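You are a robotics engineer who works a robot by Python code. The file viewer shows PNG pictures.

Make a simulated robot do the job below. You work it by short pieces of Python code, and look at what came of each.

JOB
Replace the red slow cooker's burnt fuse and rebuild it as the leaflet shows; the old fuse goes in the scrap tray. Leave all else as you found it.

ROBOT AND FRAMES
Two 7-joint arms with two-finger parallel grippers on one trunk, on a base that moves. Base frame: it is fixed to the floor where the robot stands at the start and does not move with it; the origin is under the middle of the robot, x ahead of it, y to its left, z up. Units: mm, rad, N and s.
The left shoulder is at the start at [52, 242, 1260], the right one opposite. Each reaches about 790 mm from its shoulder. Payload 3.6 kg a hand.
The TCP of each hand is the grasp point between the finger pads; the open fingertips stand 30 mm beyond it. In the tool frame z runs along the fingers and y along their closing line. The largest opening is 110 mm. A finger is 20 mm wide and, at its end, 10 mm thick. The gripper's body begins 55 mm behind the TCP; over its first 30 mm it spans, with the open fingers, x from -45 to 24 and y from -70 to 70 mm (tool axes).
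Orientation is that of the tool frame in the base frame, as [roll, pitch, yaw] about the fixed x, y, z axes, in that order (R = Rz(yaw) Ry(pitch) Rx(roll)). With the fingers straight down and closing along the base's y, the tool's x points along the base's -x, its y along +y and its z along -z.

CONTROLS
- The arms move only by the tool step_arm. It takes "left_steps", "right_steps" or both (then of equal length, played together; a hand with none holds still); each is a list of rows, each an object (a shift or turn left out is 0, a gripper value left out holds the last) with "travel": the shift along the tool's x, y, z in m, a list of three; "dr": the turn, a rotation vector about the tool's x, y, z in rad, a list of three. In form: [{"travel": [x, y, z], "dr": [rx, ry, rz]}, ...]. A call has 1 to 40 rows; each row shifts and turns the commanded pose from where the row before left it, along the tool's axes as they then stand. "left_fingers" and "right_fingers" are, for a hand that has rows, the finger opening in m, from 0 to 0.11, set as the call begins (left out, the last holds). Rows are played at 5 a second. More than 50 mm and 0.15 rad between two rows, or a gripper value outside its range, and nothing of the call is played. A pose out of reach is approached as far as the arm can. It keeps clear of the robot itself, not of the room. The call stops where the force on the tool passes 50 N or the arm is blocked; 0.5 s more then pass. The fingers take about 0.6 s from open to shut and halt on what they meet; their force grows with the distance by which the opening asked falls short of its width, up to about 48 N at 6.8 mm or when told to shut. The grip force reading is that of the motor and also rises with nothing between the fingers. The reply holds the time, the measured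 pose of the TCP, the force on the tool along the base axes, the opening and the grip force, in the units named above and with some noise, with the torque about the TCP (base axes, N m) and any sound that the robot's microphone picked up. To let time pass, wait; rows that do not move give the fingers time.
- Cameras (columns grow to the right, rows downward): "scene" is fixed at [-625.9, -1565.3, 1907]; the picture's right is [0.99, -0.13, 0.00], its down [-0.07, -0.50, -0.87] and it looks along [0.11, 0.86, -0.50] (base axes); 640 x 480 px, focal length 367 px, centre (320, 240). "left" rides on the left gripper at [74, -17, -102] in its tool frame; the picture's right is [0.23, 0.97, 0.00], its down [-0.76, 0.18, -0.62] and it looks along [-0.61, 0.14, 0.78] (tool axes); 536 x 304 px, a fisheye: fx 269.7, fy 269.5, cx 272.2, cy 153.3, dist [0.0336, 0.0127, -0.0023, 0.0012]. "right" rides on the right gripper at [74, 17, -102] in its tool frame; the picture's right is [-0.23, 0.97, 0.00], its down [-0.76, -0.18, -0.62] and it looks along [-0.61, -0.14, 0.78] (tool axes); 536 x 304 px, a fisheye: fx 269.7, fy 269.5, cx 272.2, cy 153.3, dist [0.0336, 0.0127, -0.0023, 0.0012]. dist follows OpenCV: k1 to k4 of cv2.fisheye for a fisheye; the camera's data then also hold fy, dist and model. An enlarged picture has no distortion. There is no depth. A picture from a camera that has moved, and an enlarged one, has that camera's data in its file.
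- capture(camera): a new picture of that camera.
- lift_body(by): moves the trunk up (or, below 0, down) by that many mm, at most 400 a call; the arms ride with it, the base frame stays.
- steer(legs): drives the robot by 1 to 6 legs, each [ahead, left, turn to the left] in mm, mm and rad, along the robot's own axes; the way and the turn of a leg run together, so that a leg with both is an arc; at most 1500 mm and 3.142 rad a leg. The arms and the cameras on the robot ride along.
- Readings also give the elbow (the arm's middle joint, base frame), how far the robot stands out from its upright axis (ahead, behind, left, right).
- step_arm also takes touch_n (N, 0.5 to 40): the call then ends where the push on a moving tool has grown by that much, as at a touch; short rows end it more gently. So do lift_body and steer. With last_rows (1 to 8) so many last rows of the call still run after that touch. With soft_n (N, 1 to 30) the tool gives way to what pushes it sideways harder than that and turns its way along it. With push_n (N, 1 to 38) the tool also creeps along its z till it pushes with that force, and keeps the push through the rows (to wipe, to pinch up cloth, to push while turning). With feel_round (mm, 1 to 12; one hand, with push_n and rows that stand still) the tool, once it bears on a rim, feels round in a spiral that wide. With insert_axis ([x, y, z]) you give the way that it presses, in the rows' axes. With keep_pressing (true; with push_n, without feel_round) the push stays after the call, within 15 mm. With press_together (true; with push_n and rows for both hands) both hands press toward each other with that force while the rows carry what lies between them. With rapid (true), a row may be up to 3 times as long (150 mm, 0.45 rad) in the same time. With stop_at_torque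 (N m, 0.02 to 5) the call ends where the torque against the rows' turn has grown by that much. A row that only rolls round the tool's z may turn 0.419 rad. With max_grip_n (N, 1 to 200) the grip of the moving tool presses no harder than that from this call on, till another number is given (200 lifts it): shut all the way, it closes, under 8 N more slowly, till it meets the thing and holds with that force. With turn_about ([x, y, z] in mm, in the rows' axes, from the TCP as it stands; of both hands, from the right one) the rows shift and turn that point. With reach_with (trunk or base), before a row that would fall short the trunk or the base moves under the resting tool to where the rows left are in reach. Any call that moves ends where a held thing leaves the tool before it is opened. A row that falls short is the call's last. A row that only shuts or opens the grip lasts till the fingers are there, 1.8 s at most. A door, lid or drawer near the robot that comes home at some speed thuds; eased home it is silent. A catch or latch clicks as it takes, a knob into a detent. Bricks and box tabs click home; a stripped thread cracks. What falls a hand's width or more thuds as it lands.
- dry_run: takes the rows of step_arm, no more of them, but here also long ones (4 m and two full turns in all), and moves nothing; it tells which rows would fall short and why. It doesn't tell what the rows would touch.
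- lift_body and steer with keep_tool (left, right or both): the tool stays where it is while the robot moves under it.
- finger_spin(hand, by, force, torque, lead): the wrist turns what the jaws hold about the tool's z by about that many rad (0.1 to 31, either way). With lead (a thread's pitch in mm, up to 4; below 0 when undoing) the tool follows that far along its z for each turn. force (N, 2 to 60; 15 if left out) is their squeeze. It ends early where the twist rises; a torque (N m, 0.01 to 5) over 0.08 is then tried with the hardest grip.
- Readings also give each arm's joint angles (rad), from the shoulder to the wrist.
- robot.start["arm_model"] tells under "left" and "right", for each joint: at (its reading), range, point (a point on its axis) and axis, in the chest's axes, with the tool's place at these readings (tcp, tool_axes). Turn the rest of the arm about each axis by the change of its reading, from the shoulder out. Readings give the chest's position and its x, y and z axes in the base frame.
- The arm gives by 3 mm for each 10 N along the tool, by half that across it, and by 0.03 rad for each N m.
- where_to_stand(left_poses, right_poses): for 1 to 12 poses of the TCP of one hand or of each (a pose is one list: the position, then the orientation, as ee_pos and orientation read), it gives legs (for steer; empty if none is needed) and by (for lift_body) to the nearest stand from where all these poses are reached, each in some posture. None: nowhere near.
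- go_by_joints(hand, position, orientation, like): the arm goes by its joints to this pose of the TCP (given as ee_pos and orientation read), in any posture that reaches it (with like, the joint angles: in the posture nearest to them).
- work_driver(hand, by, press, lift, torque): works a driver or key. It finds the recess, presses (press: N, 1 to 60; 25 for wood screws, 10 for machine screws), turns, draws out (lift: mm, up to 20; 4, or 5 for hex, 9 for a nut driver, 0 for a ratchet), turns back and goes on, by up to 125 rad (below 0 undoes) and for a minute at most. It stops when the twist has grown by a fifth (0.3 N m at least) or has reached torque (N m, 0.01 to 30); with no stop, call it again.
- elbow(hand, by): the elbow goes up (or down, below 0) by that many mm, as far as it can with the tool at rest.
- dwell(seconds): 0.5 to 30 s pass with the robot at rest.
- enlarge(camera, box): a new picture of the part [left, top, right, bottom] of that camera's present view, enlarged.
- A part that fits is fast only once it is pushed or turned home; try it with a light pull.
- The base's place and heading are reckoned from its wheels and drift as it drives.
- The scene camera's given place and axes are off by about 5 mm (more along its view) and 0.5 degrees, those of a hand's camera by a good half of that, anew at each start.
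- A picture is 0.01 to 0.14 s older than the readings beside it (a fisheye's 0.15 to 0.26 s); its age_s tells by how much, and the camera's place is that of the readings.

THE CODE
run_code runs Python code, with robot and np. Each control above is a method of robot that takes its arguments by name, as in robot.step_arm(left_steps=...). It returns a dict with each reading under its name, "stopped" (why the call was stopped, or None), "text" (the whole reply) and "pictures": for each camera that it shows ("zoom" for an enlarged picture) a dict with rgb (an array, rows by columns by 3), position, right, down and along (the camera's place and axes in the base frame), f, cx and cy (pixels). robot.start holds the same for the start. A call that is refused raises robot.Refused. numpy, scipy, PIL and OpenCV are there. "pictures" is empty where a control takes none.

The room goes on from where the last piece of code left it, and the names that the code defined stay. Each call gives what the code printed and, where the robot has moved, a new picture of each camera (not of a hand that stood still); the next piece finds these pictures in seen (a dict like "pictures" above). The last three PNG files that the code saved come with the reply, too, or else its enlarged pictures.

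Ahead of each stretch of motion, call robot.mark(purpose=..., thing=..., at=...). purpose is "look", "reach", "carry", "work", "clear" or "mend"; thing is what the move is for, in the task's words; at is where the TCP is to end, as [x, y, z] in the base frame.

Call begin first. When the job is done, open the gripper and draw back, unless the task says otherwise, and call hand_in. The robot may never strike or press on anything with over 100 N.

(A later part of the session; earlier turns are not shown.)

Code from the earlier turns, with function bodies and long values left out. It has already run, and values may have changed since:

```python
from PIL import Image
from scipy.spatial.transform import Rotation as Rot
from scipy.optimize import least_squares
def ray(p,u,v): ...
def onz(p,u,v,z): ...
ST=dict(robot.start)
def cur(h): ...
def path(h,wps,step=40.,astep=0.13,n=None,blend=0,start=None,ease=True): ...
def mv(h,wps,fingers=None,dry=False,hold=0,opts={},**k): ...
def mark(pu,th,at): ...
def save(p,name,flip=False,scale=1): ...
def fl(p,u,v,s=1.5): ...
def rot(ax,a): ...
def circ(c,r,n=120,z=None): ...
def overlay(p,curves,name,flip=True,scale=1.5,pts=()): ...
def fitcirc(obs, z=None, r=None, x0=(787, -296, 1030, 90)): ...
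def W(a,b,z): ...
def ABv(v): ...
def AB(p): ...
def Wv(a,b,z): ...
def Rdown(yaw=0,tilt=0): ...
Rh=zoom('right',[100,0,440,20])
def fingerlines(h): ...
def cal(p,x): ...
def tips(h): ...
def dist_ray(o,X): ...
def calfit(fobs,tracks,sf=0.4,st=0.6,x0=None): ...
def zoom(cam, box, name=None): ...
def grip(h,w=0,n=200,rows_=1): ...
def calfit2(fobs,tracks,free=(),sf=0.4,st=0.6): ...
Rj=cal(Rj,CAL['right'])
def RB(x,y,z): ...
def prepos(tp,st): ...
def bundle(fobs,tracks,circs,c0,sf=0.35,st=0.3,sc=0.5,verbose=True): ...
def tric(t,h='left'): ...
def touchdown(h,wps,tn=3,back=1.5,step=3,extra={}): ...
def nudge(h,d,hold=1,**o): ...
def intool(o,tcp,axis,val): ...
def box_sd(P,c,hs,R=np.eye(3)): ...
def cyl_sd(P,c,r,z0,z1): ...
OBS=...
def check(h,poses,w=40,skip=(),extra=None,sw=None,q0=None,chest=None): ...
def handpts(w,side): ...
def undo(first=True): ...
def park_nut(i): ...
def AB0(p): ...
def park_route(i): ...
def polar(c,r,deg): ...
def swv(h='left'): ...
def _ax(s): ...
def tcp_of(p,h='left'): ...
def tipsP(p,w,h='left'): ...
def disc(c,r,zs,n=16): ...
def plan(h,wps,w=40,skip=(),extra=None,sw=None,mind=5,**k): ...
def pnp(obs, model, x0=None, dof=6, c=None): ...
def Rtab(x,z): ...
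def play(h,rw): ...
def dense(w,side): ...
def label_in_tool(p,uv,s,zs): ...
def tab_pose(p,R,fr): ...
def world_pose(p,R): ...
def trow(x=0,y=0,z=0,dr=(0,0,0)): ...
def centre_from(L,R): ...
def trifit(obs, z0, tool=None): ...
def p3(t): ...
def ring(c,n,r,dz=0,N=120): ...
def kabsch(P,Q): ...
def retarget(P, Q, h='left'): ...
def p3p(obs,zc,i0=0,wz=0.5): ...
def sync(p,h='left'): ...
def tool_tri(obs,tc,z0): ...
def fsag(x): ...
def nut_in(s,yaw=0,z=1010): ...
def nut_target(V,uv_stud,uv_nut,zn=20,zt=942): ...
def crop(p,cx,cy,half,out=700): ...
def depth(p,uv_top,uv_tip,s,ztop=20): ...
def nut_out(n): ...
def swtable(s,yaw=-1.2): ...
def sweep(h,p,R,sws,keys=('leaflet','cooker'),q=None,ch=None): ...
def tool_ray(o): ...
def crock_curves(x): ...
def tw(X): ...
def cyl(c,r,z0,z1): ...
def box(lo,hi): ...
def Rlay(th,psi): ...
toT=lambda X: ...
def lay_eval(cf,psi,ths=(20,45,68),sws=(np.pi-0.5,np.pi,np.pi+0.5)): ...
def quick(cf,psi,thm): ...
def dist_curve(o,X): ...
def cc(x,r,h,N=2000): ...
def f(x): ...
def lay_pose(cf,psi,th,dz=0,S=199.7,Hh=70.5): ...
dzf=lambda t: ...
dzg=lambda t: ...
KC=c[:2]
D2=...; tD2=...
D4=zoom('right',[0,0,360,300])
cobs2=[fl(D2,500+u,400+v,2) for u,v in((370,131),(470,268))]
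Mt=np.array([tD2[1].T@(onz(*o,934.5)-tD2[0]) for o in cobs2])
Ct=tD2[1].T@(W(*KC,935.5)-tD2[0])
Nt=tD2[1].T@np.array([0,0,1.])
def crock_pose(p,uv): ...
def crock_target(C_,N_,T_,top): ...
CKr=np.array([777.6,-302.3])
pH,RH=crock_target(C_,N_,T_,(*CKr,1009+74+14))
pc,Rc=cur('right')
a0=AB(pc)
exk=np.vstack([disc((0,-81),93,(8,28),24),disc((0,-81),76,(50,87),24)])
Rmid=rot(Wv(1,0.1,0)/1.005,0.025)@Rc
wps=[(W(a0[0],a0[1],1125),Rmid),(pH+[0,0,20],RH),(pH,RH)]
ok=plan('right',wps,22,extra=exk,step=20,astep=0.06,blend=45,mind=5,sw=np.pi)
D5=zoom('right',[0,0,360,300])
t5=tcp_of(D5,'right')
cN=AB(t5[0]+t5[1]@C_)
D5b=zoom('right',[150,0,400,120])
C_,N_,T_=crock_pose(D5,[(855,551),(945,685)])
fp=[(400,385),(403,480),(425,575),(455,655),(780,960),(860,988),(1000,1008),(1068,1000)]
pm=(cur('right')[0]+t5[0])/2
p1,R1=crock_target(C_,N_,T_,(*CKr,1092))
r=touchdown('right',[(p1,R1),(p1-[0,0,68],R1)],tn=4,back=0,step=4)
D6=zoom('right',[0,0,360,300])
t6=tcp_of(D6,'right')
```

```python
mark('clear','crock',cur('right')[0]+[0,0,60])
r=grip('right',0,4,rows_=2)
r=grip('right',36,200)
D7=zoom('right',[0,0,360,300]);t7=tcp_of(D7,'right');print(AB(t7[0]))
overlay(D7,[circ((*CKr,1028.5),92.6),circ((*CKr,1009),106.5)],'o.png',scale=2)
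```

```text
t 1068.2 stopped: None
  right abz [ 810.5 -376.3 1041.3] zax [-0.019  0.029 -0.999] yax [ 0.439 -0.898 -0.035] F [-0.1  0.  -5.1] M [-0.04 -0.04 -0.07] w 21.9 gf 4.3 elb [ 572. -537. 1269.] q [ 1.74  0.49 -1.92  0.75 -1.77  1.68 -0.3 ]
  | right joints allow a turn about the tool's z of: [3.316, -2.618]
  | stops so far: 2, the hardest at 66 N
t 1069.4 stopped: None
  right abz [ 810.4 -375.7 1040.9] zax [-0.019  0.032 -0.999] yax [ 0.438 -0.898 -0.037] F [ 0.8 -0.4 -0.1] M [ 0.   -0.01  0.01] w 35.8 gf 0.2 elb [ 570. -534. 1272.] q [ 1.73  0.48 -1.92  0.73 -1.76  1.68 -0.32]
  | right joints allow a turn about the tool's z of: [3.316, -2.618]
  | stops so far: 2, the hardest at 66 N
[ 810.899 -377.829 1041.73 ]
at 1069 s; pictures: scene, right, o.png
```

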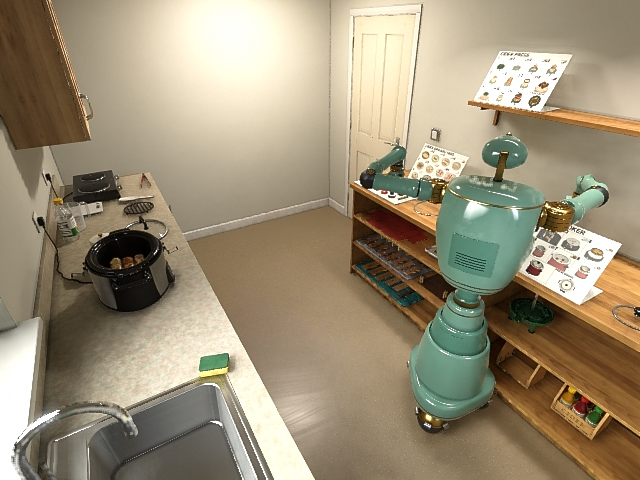

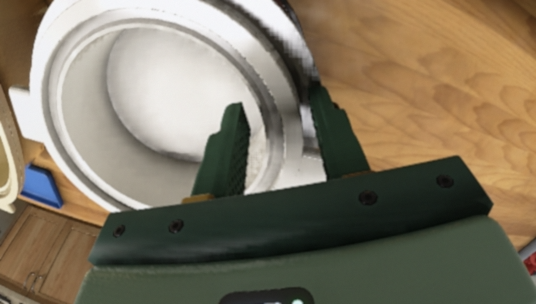

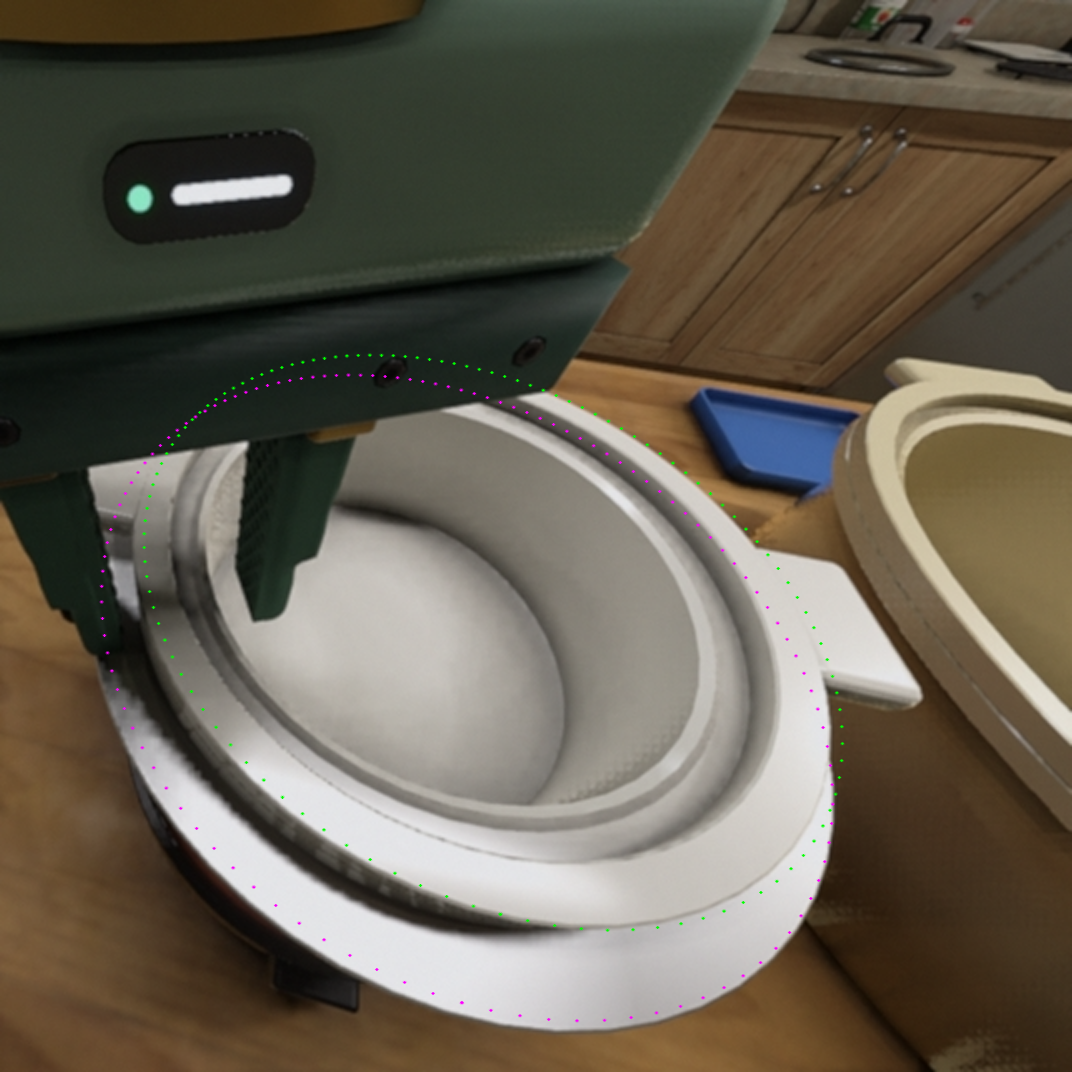

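```python
cr=[(134,520),(140,600),(175,690),(250,780),(340,848),(450,898),(600,926),(700,913),(780,868),(825,790),(828,700),(752,547),(680,470),(600,418)]
fg=[(105,680),(135,765),(200,860),(270,925),(360,985),(470,1020),(570,1031),(680,1015),(770,965),(822,885)]
a=fitcirc([fl(D7,u,v,2) for u,v in cr],r=92.6,x0=(777,-302,1028,92));b=fitcirc([fl(D7,u,v,2) for u,v in fg],r=106.5,x0=(777,-302,1009,106));print(a,b,a[0][2]-b[0][2])
T=np.array([AB(onz(*fl(D7,u,v,2),a[0][2]-1)) for u,v in((838,565),(919,698))]);print(T.round(1),np.degrees(np.arctan2(*(T.mean(0)-a[0][:3])[1::-1])))
rp0=[(208,330),(225,240),(290,150),(370,98),(640,80),(780,132),(890,207),(1030,390),(1068,560),(1040,690),(950,805),(830,856),(700,860),(560,820),(420,735),(300,620),(235,500)]
fg0=[(157,360),(175,280),(230,190),(320,120),(200,625),(290,745),(420,857),(560,930),(720,962),(880,938),(1000,850),(1062,740)]
c0=AB(tcp_of(Rj,'right')[0]+tcp_of(Rj,'right')[1]@np.array([0,-90,0]))
a=fitcirc([fl(Rj,u,v,2) for u,v in rp0],r=92.6,x0=(*c0[:2],1028,92));b=fitcirc([fl(Rj,u,v,2) for u,v in fg0],r=106.5,x0=(*c0[:2],1009,106));print('before',a,b,a[0][2]-b[0][2])
```

```text
(array([ 778. , -305.7, 1029.5,   92.6]), 0.42) (array([ 780.3, -304.3, 1009.3,  106.5]), 0.55) 20.200000000000045
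[[ 760.6 -191.8 1028.5]
 [ 801.7 -194.1 1028.5]] 88.39349614611899
before (array([ 778. , -301.5, 1028.2,   92.6]), 0.57) (array([ 778.1, -301.6, 1009.6,  106.5]), 0.51) 18.600000000000023
at 1069 s; pictures: none, as the robot has not moved
```

```python
a0=AB(cur('right')[0]);Rl_=Rdown(-2.3)
c1=cyl(CKr,107,862,1030);c2=box([750,CKr[1]-128,965],[805,CKr[1]+128,1030])
wps=[(W(a0[0],a0[1],1100),Rdown(np.radians(-154))),(W(720,-620,1120),Rdown(-2.6)),(W(610,-840,1085),Rdown(-2.4)),(W(503,-860.5,1010),Rl_),(W(500.3,-860.5,975),Rl_)]
ps_,st=path('right',wps,blend=40);check('right',ps_,66,('cooker',),None,np.pi+0.25)
ok=plan('right',wps,66,skip=('cooker',),blend=40);print(ok)
```

```text
clear: {'leaflet/hand': (38, 11), 'leaflet/arm': (52, 0), 'lid/hand': (28, 19)} of 20 sw 3.39 qend [-0.97  0.82  1.16  1.85 -2.57  2.01 -1.49]
clear: {'leaflet/hand': (38, 11), 'lid/hand': (28, 19)} of 20 sw 2.82 qend [ 4.64  0.97 -4.97  1.85 -1.99  1.39 -1.13]
20 every row is in reach
True
at 1069 s; pictures: scene
```

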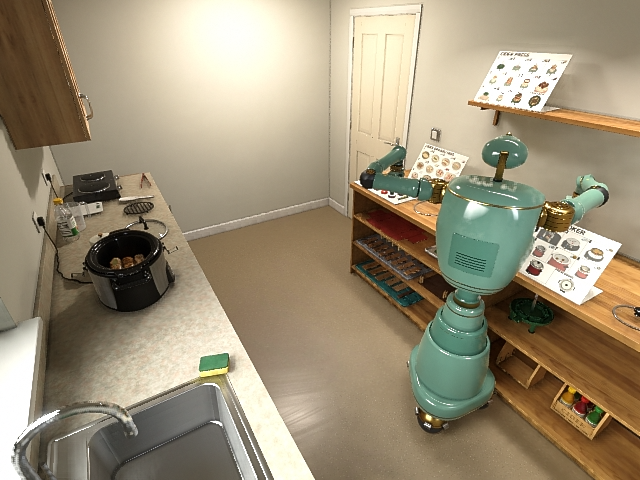

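```python
wps[1]=(W(735,-620,1120),Rdown(-2.6));wps[2]=(W(625,-850,1085),Rdown(-2.4))
ok=plan('right',wps,66,skip=('cooker',),blend=40)
if ok:
    mark('reach','lid',W(500.3,-860.5,923))
    r=mv('right',wps[:1],hold=0,fingers=36) if False else None
    r=mv('right',wps,blend=40,hold=2,fingers=56);print(swv('right'))
    E1=zoom('right',[130,0,410,280]);print(AB(tcp_of(E1,'right')[0]))
    overlay(E1,[circ((499.9,-861.2,868),78.7),circ((499.9,-861.2,918),17.5,40)],'o.png',scale=2)
```

```text
clear: {'leaflet/hand': (48, 11), 'lid/hand': (28, 19)} of 20 sw 2.82 qend [ 4.64  0.97 -4.97  1.85 -1.99  1.39 -1.13]
20 every row is in reach
t 1074.0 stopped: None
  right abz [ 502.3 -863.7  973.8] zax [-0.003  0.004 -1.   ] yax [ 0.747 -0.665 -0.005] F [-0.5 -0.8  0.2] M [0.01 0.02 0.05] w 55.9 gf 0.1 elb [ 213. -847. 1179.] q [ 2.05  2.28 -1.97  1.83 -2.43  1.87 -1.4 ]
  | right joints allow a turn about the tool's z of: [4.712, -1.745]
  | stops so far: 2, the hardest at 66 N
-3.0103360205024887
[ 502.837 -863.965  973.374]
at 1074 s; pictures: scene, right, o.png
```

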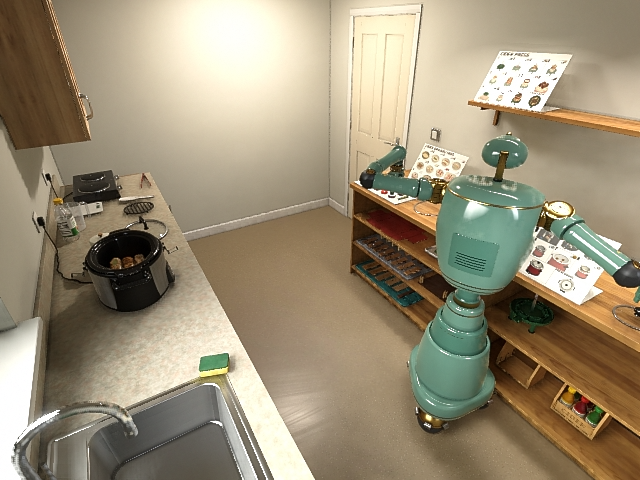

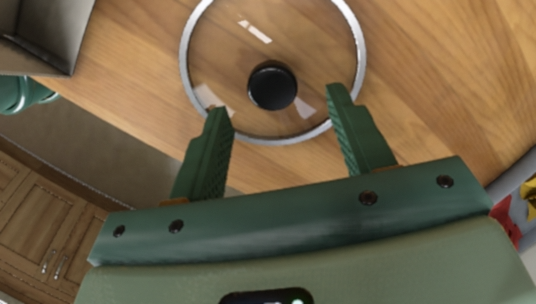

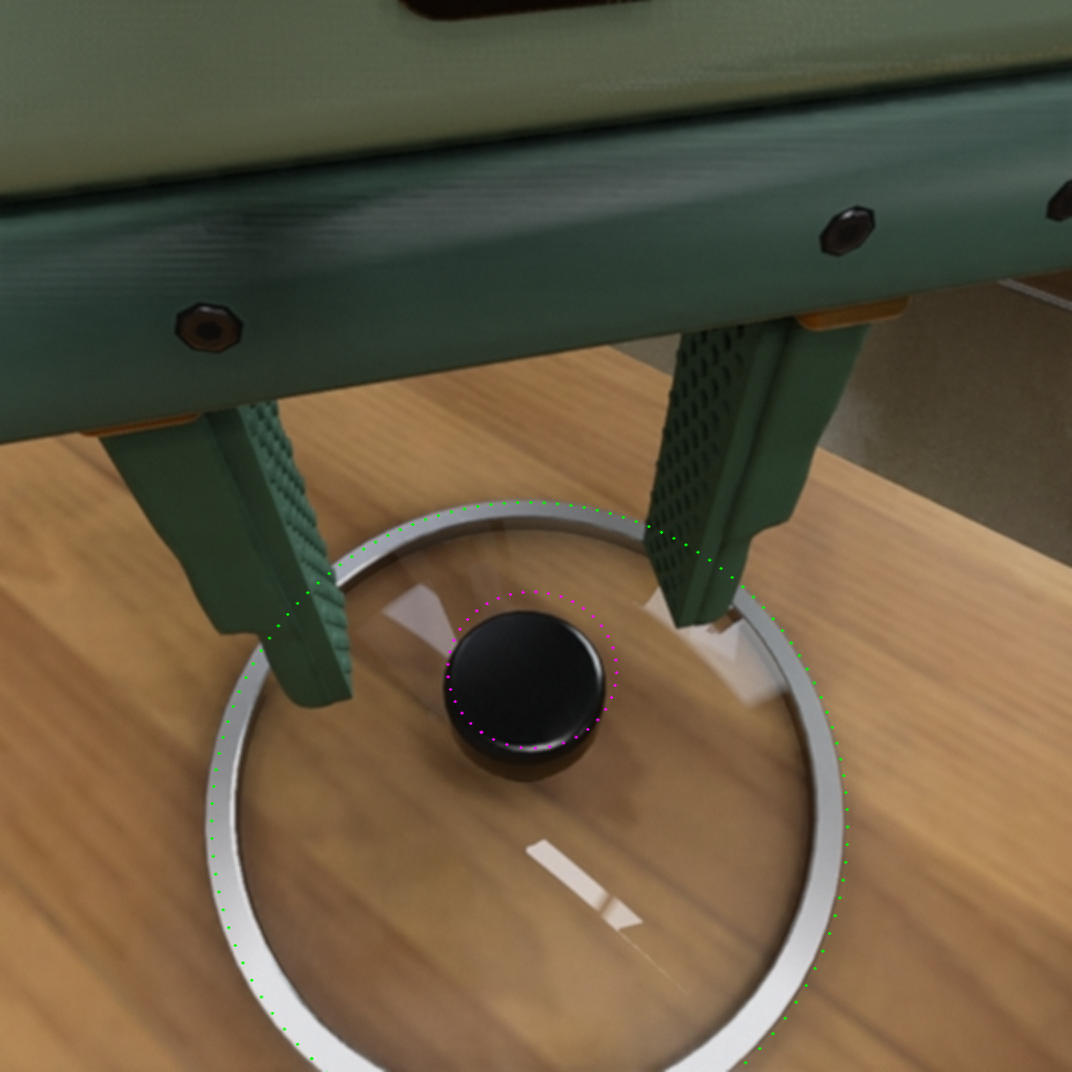

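```python
lp=[(335,570),(420,518),(520,501),(630,516),(745,597),(800,665),(835,755),(844,840),(825,935),(785,1015),(745,1060),(305,1060),(245,980),(212,885),(207,800),(225,715),(260,648)]
c,e=fitcirc([fl(E1,u,v,2) for u,v in lp],z=868,x0=(500,-861,868,79));print(c,e,AB(onz(*fl(E1,525,682,2),912)))
pm=(cur('right')[0]+tcp_of(E1,'right')[0])/2;ST['right_ee_pos']=list(pm)
r=mv('right',[(W(c[0],c[1],945),Rl_),(W(c[0],c[1],922),Rl_)],step=18,blend=8,hold=1)
r=grip('right',0,200,rows_=2)
E2=zoom('right',[130,0,410,280]);tE=tcp_of(E2,'right');print(AB(tE[0]));save(E2,'z.png',True,2)
exl=np.vstack([disc((0,0),80,(54,61),24)]);OBS.pop('lid',None)
Rls=Rdown(-2.3);LC=np.array([777.0,-304.0])
a0=AB(cur('right')[0])
wps=[(W(a0[0]+5,a0[1],985),Rl_),(W(690,-840,1110),Rl_),(W(750,-560,1150),Rl_),(W(LC[0],LC[1]-15,1140),Rls),(W(*LC,1105),Rls)]
ps_,st=path('right',wps,blend=50,step=35);check('right',ps_,35,('table',),exl,np.pi+0.25)
print(plan('right',wps,35,extra=exl,skip=('table',),blend=50,step=35))
```

```text
[ 500.5 -862.1  868.    78.8] 0.62 [ 501.542 -861.836  912.   ]
t 1075.1 stopped: None
  right abz [ 501.9 -862.3  920. ] zax [ 0.004 -0.006 -1.   ] yax [ 0.748 -0.664  0.007] F [-0.   0.2  0.5] M [0.04 0.01 0.01] w 55.9 gf 0.1 elb [ 217. -841. 1165.] q [ 2.11  2.29 -2.15  1.78 -2.42  1.69 -1.32]
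  | right joints allow a turn about the tool's z of: [4.538, -1.92]
  | stops so far: 2, the hardest at 66 N
t 1076.1 stopped: None
  right abz [ 501.  -862.4  920. ] zax [ 0.003 -0.005 -1.   ] yax [ 0.748 -0.663  0.006] F [ 1.  -0.1  1.9] M [ 0.12  0.2  -0.03] w 34.7 gf 47.8 elb [ 217. -843. 1164.] q [ 2.11  2.29 -2.15  1.78 -2.42  1.69 -1.33]
  | right joints allow a turn about the tool's z of: [4.538, -1.92]
  | stops so far: 2, the hardest at 66 N
[ 500.495 -860.486  920.951]
clear: {'cooker/hand': (14, 25)} of 26 sw 3.39 qend [ 4.76  2.77 -4.44  0.81 -2.52  2.14 -0.73]
clear: {'cooker/hand': (14, 25)} of 26 sw -3.07 qend [ 1.69  0.38 -1.49  0.81 -2.29  2.03 -0.66]
26 every row is in reach
True
at 1076 s; pictures: scene, right, z.png
```

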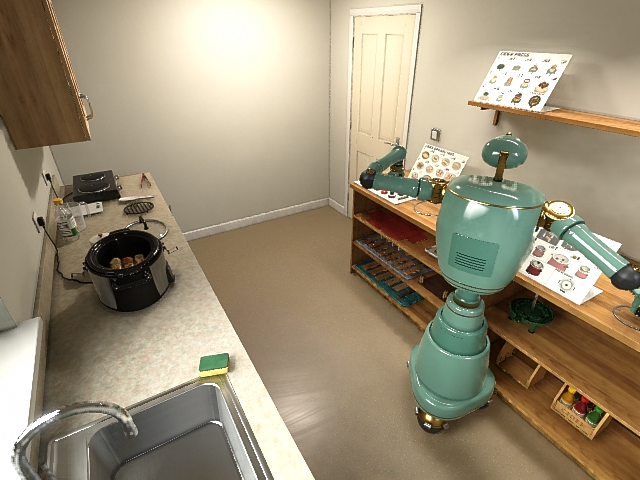

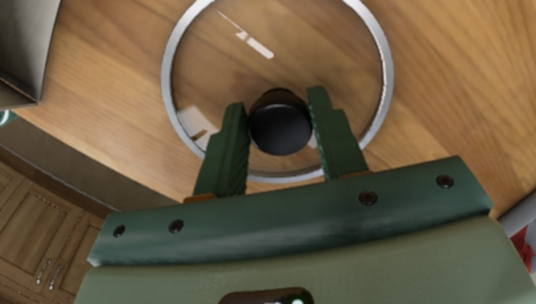

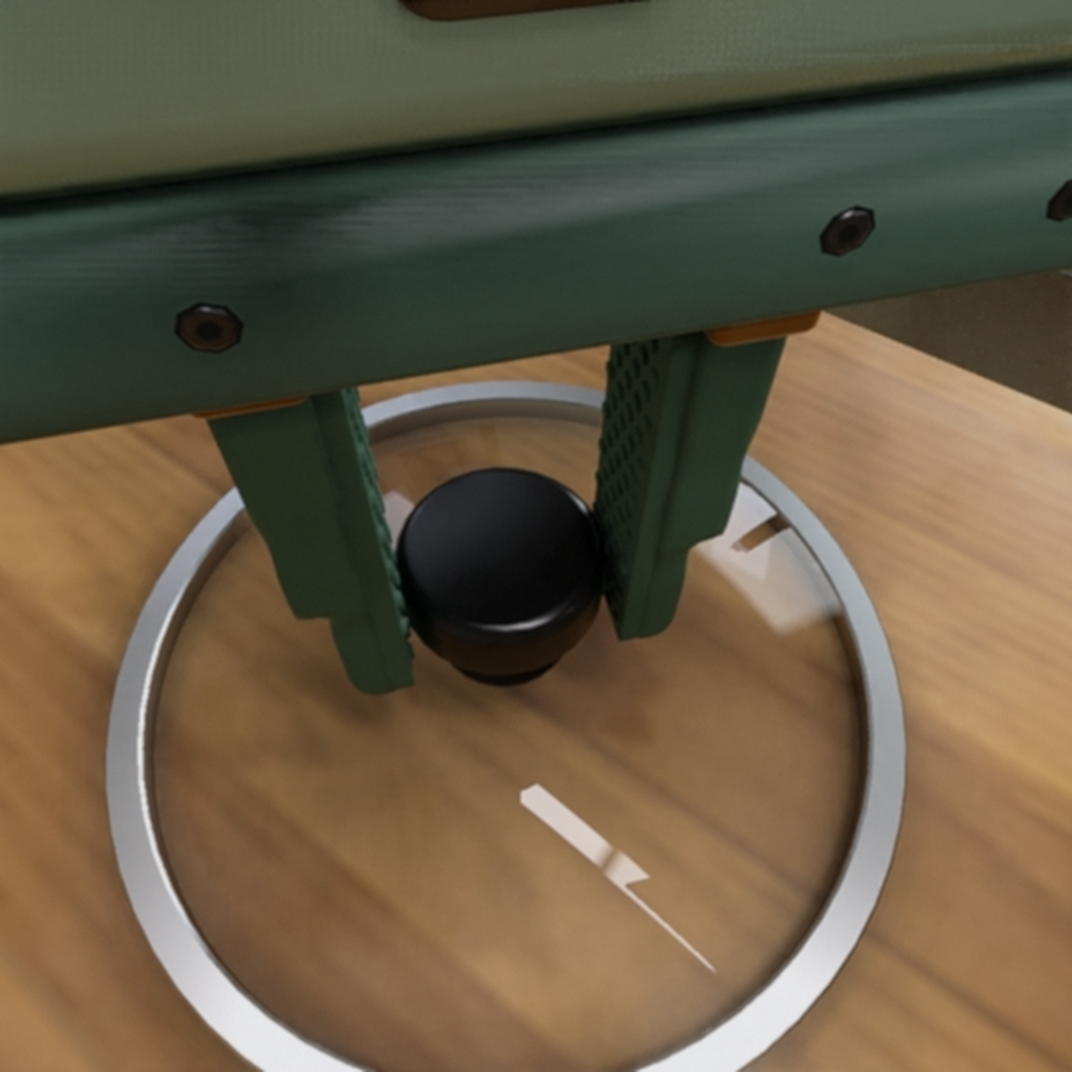

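```python
Rls=Rdown(-1.2)
wps=[(W(a0[0]+5,a0[1],985),Rl_),(W(690,-840,1110),Rl_),(W(750,-560,1150),Rdown(-1.8)),(W(LC[0],LC[1]-15,1140),Rls),(W(*LC,1105),Rls)]
ok=plan('right',wps,35,extra=exl,skip=('table',),blend=50,step=35)
if ok:
    mark('carry','lid',W(*LC,1080))
    r=mv('right',wps,blend=50,step=35,hold=2);print(swv('right'))
    E3=zoom('right',[120,0,420,260]);t3=tcp_of(E3,'right');print(AB(t3[0]))
    Lt=tE[1].T@(W(c[0],c[1],868)-tE[0]);print(Lt);lN=AB(t3[0]+t3[1]@Lt)
    overlay(E3,[circ(lN,78.8),circ((*LC,1029),92.6),circ((*LC,1029),82)],'o.png',scale=2)
```

```text
clear: {'cooker/hand': (14, 25)} of 26 sw -3.07 qend [ 1.69  0.38 -1.49  0.81 -2.29  2.03 -1.76]
26 every row is in reach
t 1082.2 stopped: None
  right abz [ 777.1 -303.2 1106.9] zax [ 0.003  0.007 -1.   ] yax [0.932 0.361 0.006] F [-0.9  0.2 -3.1] M [0.05 0.03 0.02] w 34.7 gf 48.1 elb [ 567. -506. 1289.] q [ 1.76  0.39 -1.66  0.83 -2.1   1.94 -1.7 ]
  | right joints allow a turn about the tool's z of: [4.887, -1.222]
  | stops so far: 2, the hardest at 66 N
3.060488703048914
[ 776.483 -303.407 1108.81 ]
[-1.254  0.831 52.954]
at 1082 s; pictures: scene, right, o.png
```

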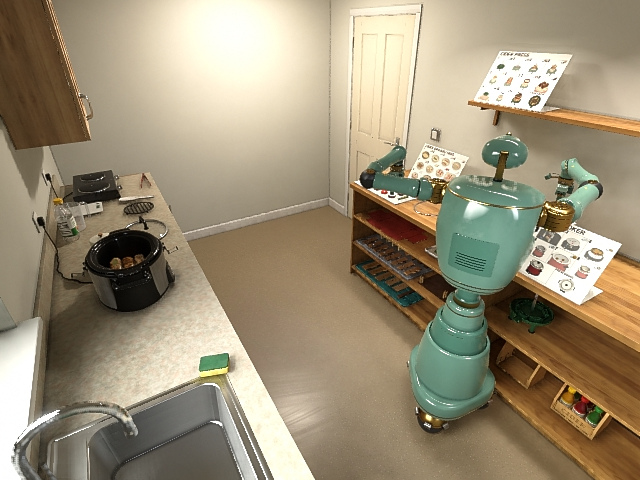

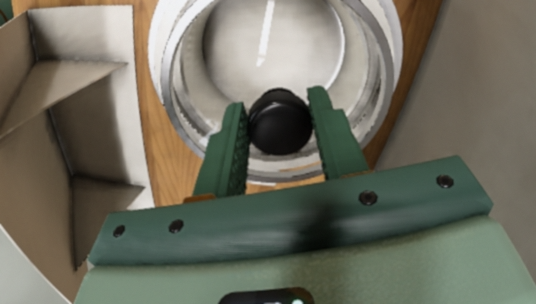

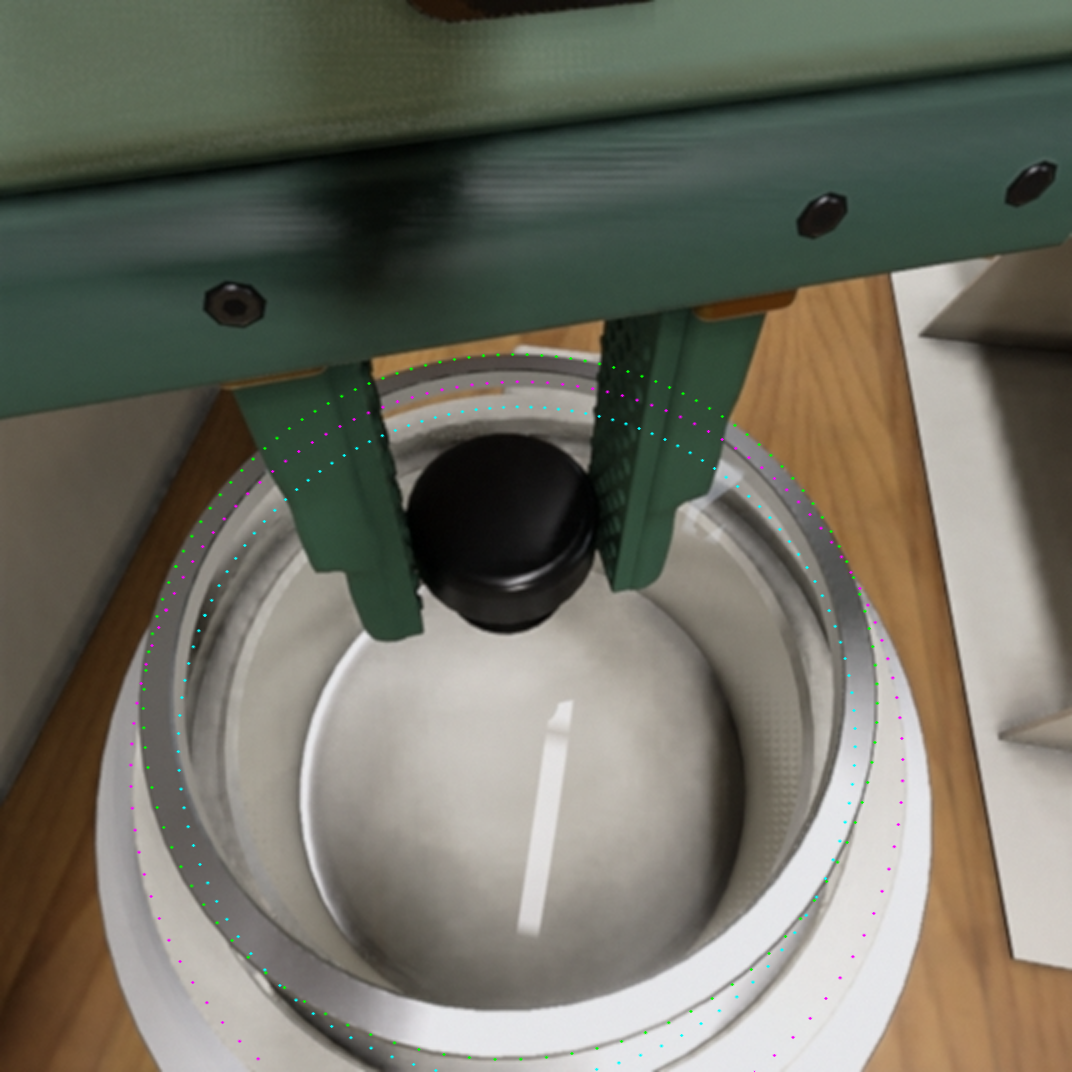

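```python
E3w=zoom('right',[120,0,420,120]);save(E3w,'a.png',True,2)
cr=[(135,800),(147,890),(180,975),(228,1050),(803,1055),(862,975),(897,880),(908,780),(896,680),(460,397),(400,412)]
print(fitcirc([fl(E3,u,v,2) for u,v in cr],z=1028.5,x0=(777,-302,1028,92)),fitcirc([fl(E3,u,v,2) for u,v in cr],r=92.6,x0=(777,-302,1028,92)))
lr=[(140,700),(160,605),(210,515),(262,455),(380,372),(500,353),(735,428),(810,500),(865,610),(879,710),(855,835),(780,945),(660,1025),(500,1058),(370,1035),(250,955),(170,840)]
print('lid',fitcirc([fl(E3,u,v,2) for u,v in lr],r=78.8,x0=(777,-302,1055,79)),lN)
```

```text
(array([ 775.5, -300.7, 1028.5,   92.2]), 0.21) (array([ 775.5, -301. , 1027.7,   92.6]), 0.21)
lid (array([ 777.9, -304. , 1056.2,   78.8]), 0.79) [ 777.956 -303.893 1055.857]
at 1082 s; pictures: a.png
```

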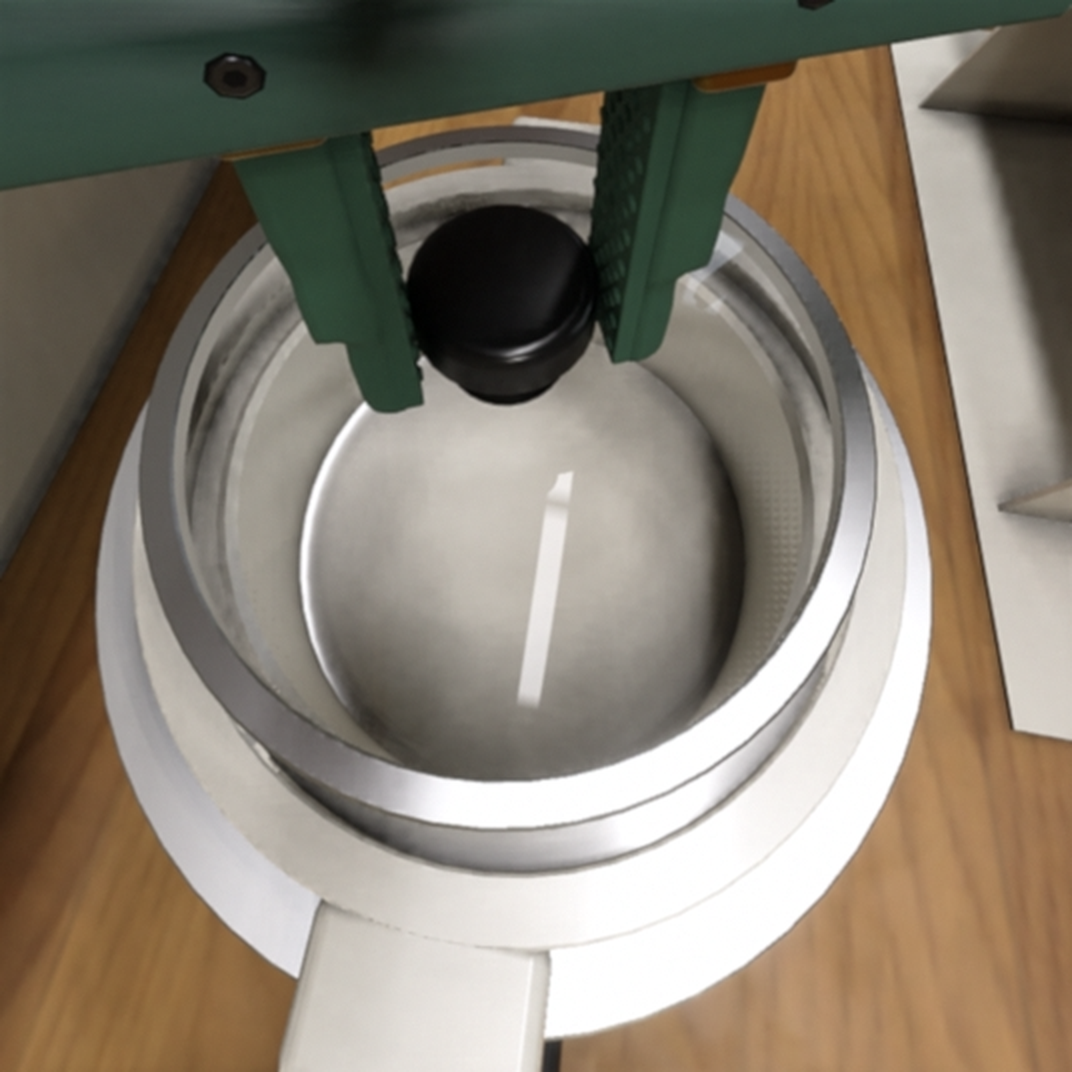

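```python
pc,Rc=cur('right');p1=pc+Wv(-2.4,3.0,-12)
r=touchdown('right',[(p1,Rls),(p1-[0,0,24],Rls)],tn=5,back=0,step=4)
E4=zoom('right',[120,0,420,120]);t4=tcp_of(E4,'right');print(AB(t4[0]),AB(t4[0]+t4[1]@Lt));save(E4,'a.png',True,2)
```

```text
t 1084.7 stopped: stopped in row 10 (right hand): the force on the tool changed by as much as was asked; the commanded pose now lies on the row's line, as far along as the tool got
  right abz [ 776.6 -299.9 1080. ] zax [ 0.005  0.001 -1.   ] yax [0.932 0.363 0.005] F [ 0.4 -0.6 -1.3] M [-0.01  0.09  0.07] w 34.7 gf 48.5 elb [ 567. -501. 1271.] q [ 1.71  0.38 -1.66  0.82 -2.1   1.89 -1.68]
  | right joints allow a turn about the tool's z of: [4.887, -1.222]
  | stops so far: 2, the hardest at 66 N
  | stopped in row 10 (right hand): the force on the tool changed by as much as was asked; the commanded pose now lies on the row's line, as far along as the tool got
[ 775.527 -298.781 1081.118] [ 776.914 -299.641 1028.168]
at 1085 s; pictures: scene, right, a.png
```

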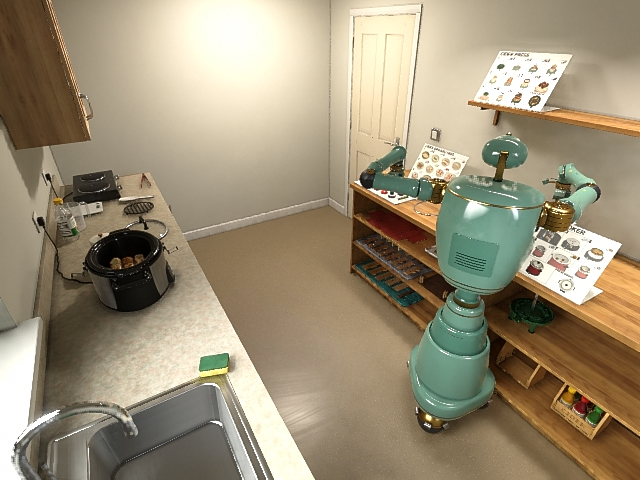

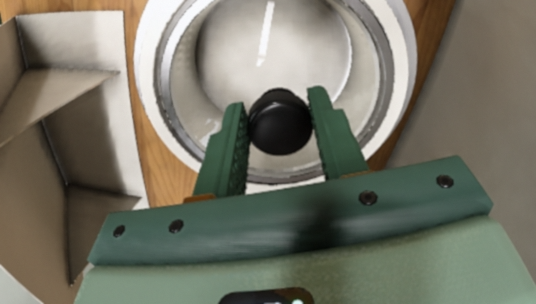

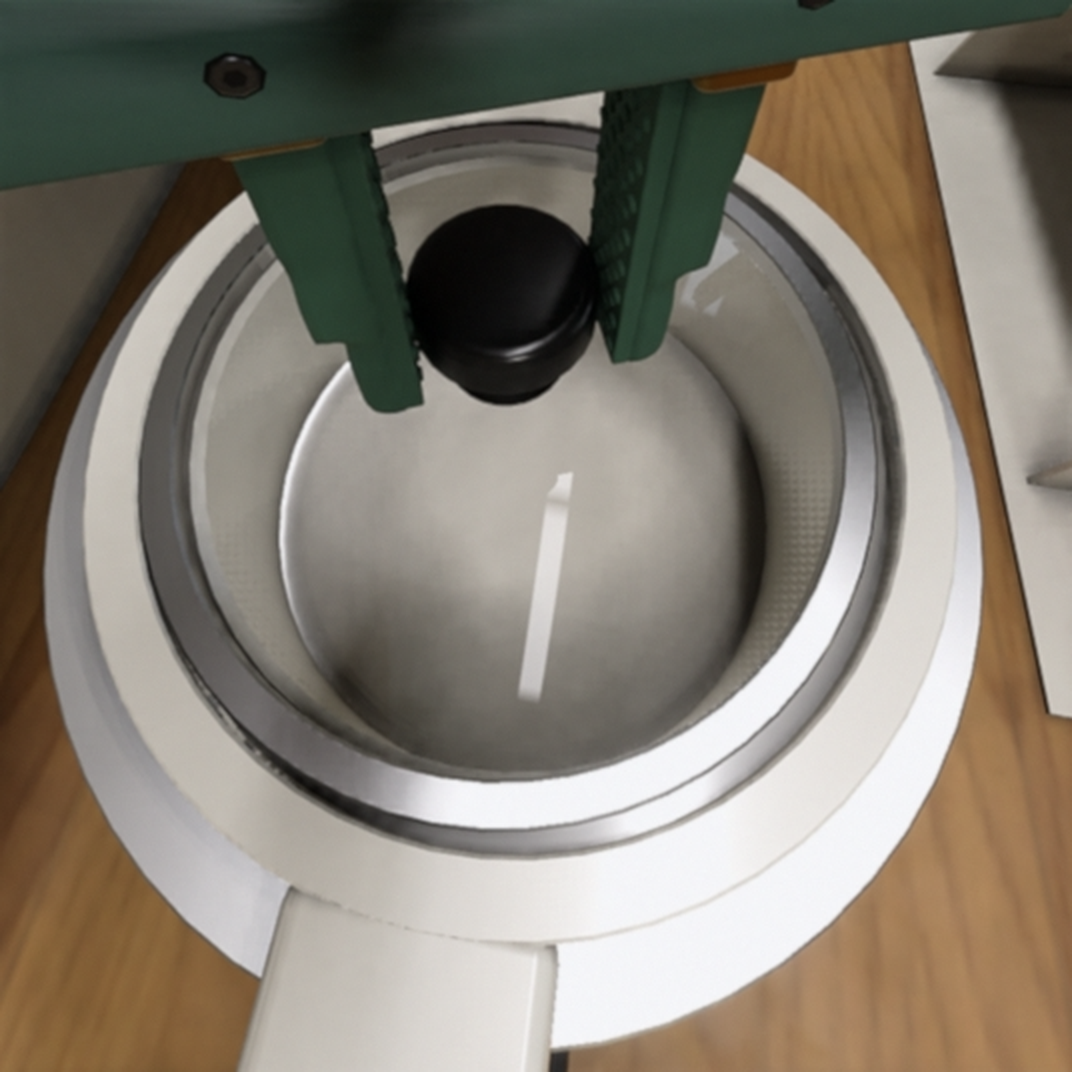

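```python
a0=AB(cur('right')[0])
mark('clear','lid',W(770,-310,1195))
r=grip('right',56,200)
wps=[(W(a0[0],a0[1],1135),Rls),(W(765,-310,1200),Rls)]
ok=plan('right',wps,56,skip=('cooker',),blend=20)
if ok:
    r=mv('right',wps,blend=20,hold=2)
    F1=zoom('right',[130,0,410,100]);save(F1,'a.png',True,2)
    F2=zoom('right',[0,0,536,304]);save(F2,'b.png',True,2)
```

```text
t 1085.2 stopped: None
  right abz [ 776.7 -299.6 1080.6] zax [ 0.001  0.001 -1.   ] yax [0.932 0.363 0.002] F [ 0.5  0.1 -0.9] M [ 0.01 -0.02  0.  ] w 55.3 gf 0.0 elb [ 569. -503. 1272.] q [ 1.71  0.38 -1.66  0.82 -2.1   1.89 -1.68]
  | right joints allow a turn about the tool's z of: [4.887, -1.222]
  | stops so far: 2, the hardest at 66 N
clear: {} of 5 sw 3.06 qend [ 1.92  0.39 -1.66  0.81 -2.17  2.17 -1.84]
5 every row is in reach
t 1086.7 stopped: None
  right abz [ 767.4 -312.7 1200.9] zax [-0.006 -0.    -1.   ] yax [ 0.932  0.363 -0.006] F [ 1.  -0.4 -1.4] M [-0.04  0.02  0.01] w 55.3 gf 0.1 elb [ 555. -505. 1342.] q [ 1.96  0.38 -1.74  0.79 -2.06  2.14 -1.84]
  | right joints allow a turn about the tool's z of: [5.061, -1.222]
  | stops so far: 2, the hardest at 66 N
at 1087 s; pictures: scene, right, a.png, b.png
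```

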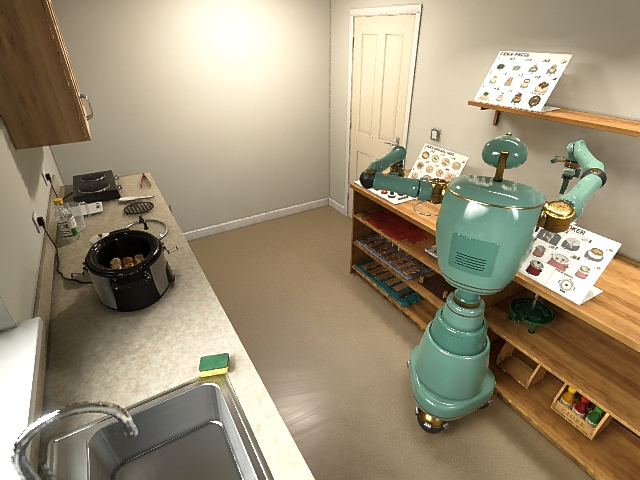

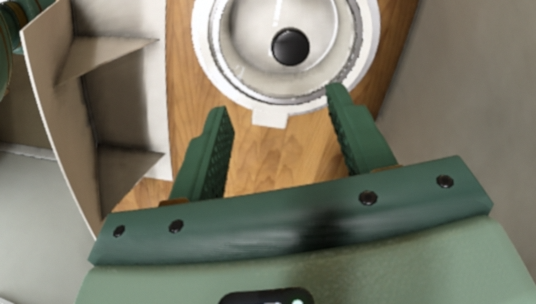

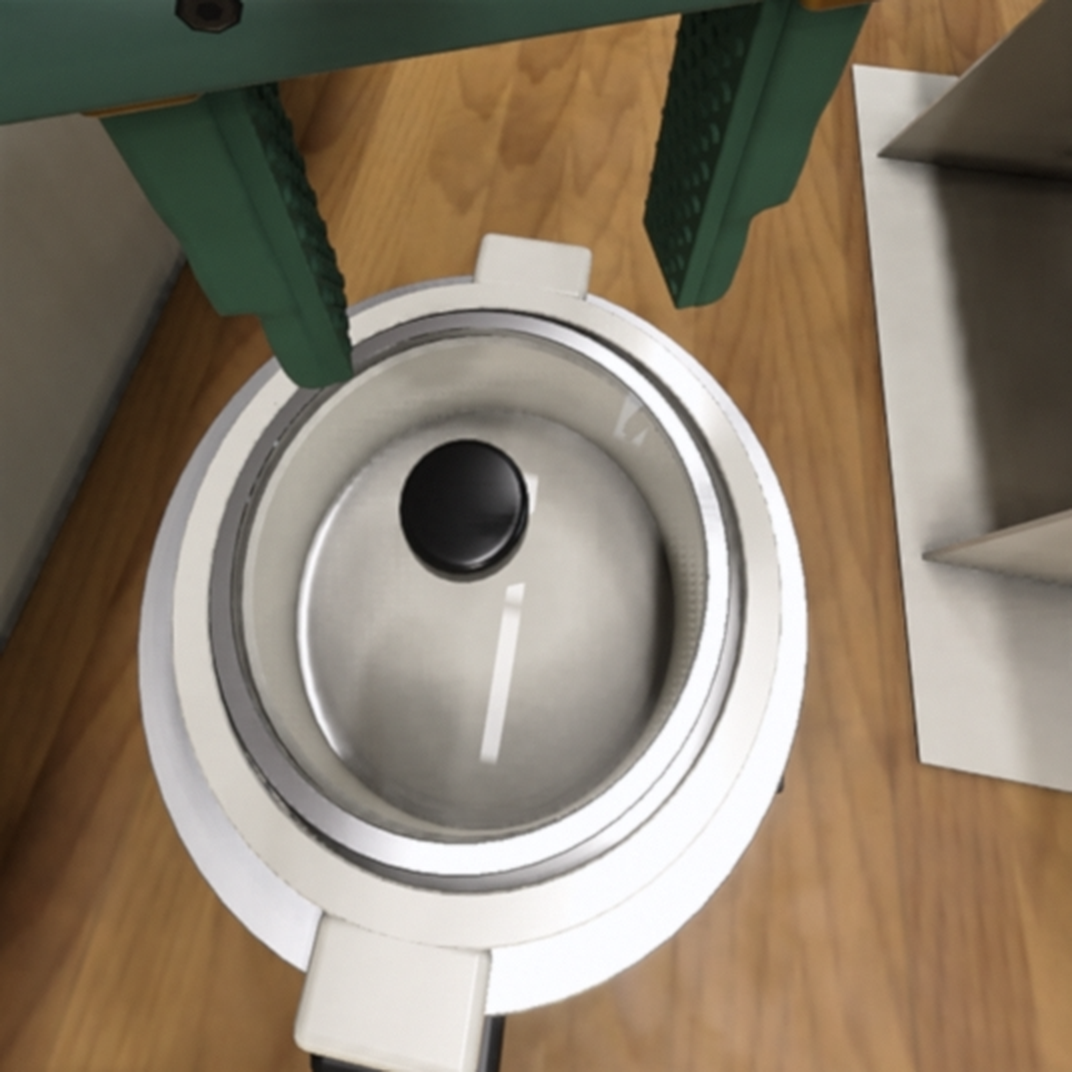

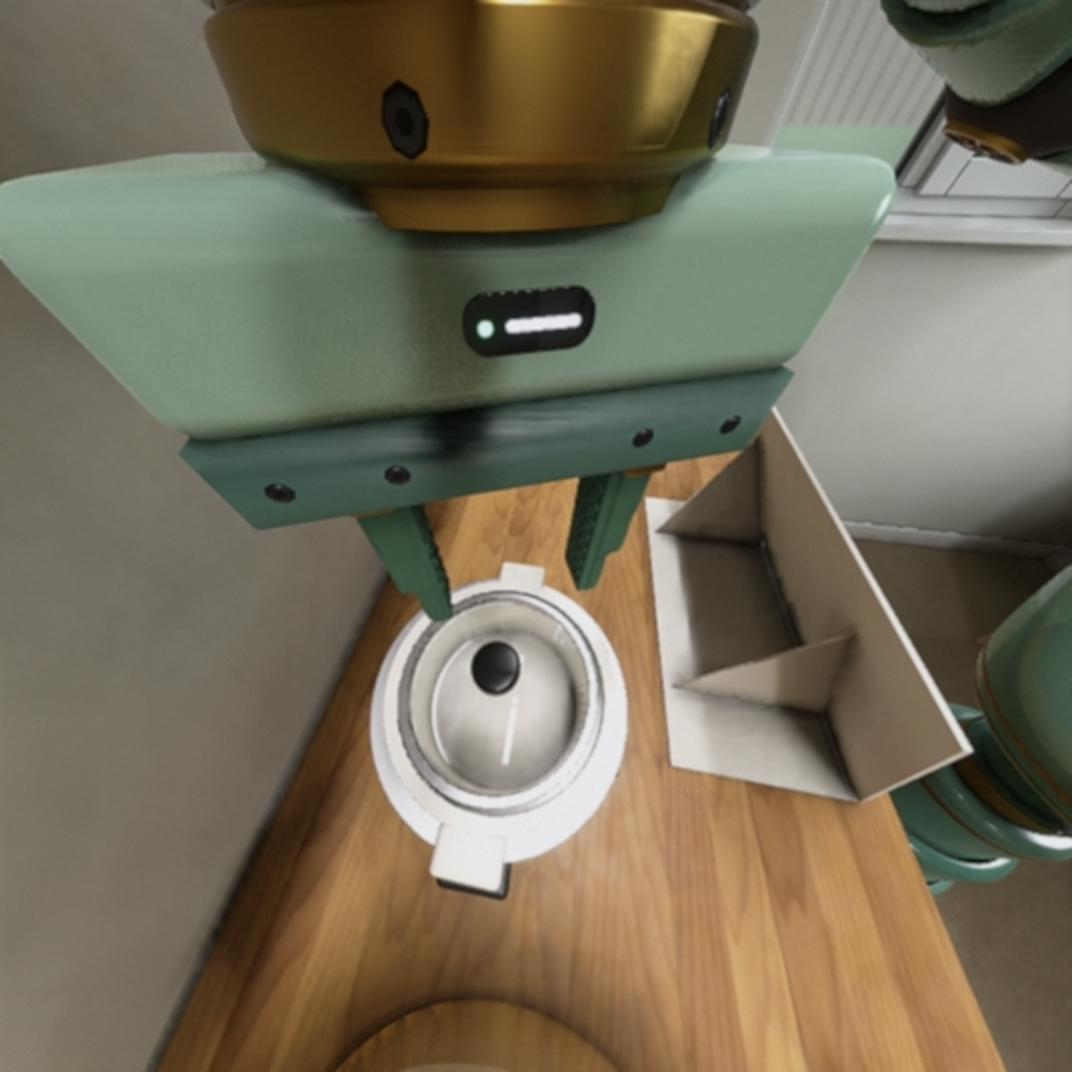

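```python
lr=[(211,620),(222,540),(255,455),(380,335),(480,312),(570,330),(650,385),(705,470),(729,580),(718,690),(670,785),(590,848),(480,873),(380,858),(290,800),(232,715)]
cr=[(174,640),(186,540),(225,445),(400,296),(620,310),(700,380),(755,470),(779,600),(765,720),(710,830),(620,908),(520,943),(290,885),(215,795)]
fg=[(139,640),(152,540),(200,420),(790,520),(807,640),(790,770),(730,885),(640,970),(540,1010),(290,960),(205,865),(155,760)]
for nm,pts,rr,z in(('lid',lr,78.8,1027),('crock',cr,92.6,1028),('flange',fg,106.5,1009)):
    print(nm,fitcirc([fl(F1,u,v,2) for u,v in pts],r=rr,x0=(777,-302,z,rr)))
print('knob',AB(onz(*fl(F1,463,506,2),1072)))
Image.fromarray(np.hstack([np.array(Image.fromarray(p['rgb']).rotate(180).resize((750,750),Image.LANCZOS)) for p in(Rh,F1)])).save('a.png')
G=zoom('left',[470,160,536,230]);save(G,'b.png',False,1.5)
```

```text
lid (array([ 775.8, -301.1, 1028.6,   78.8]), 0.87)
crock (array([ 774. , -302.1, 1026.6,   92.6]), 0.78)
flange (array([ 776. , -302.3, 1012.4,  106.5]), 1.44)
knob [ 777.357 -299.985 1072.   ]
at 1087 s; pictures: a.png, b.png
```

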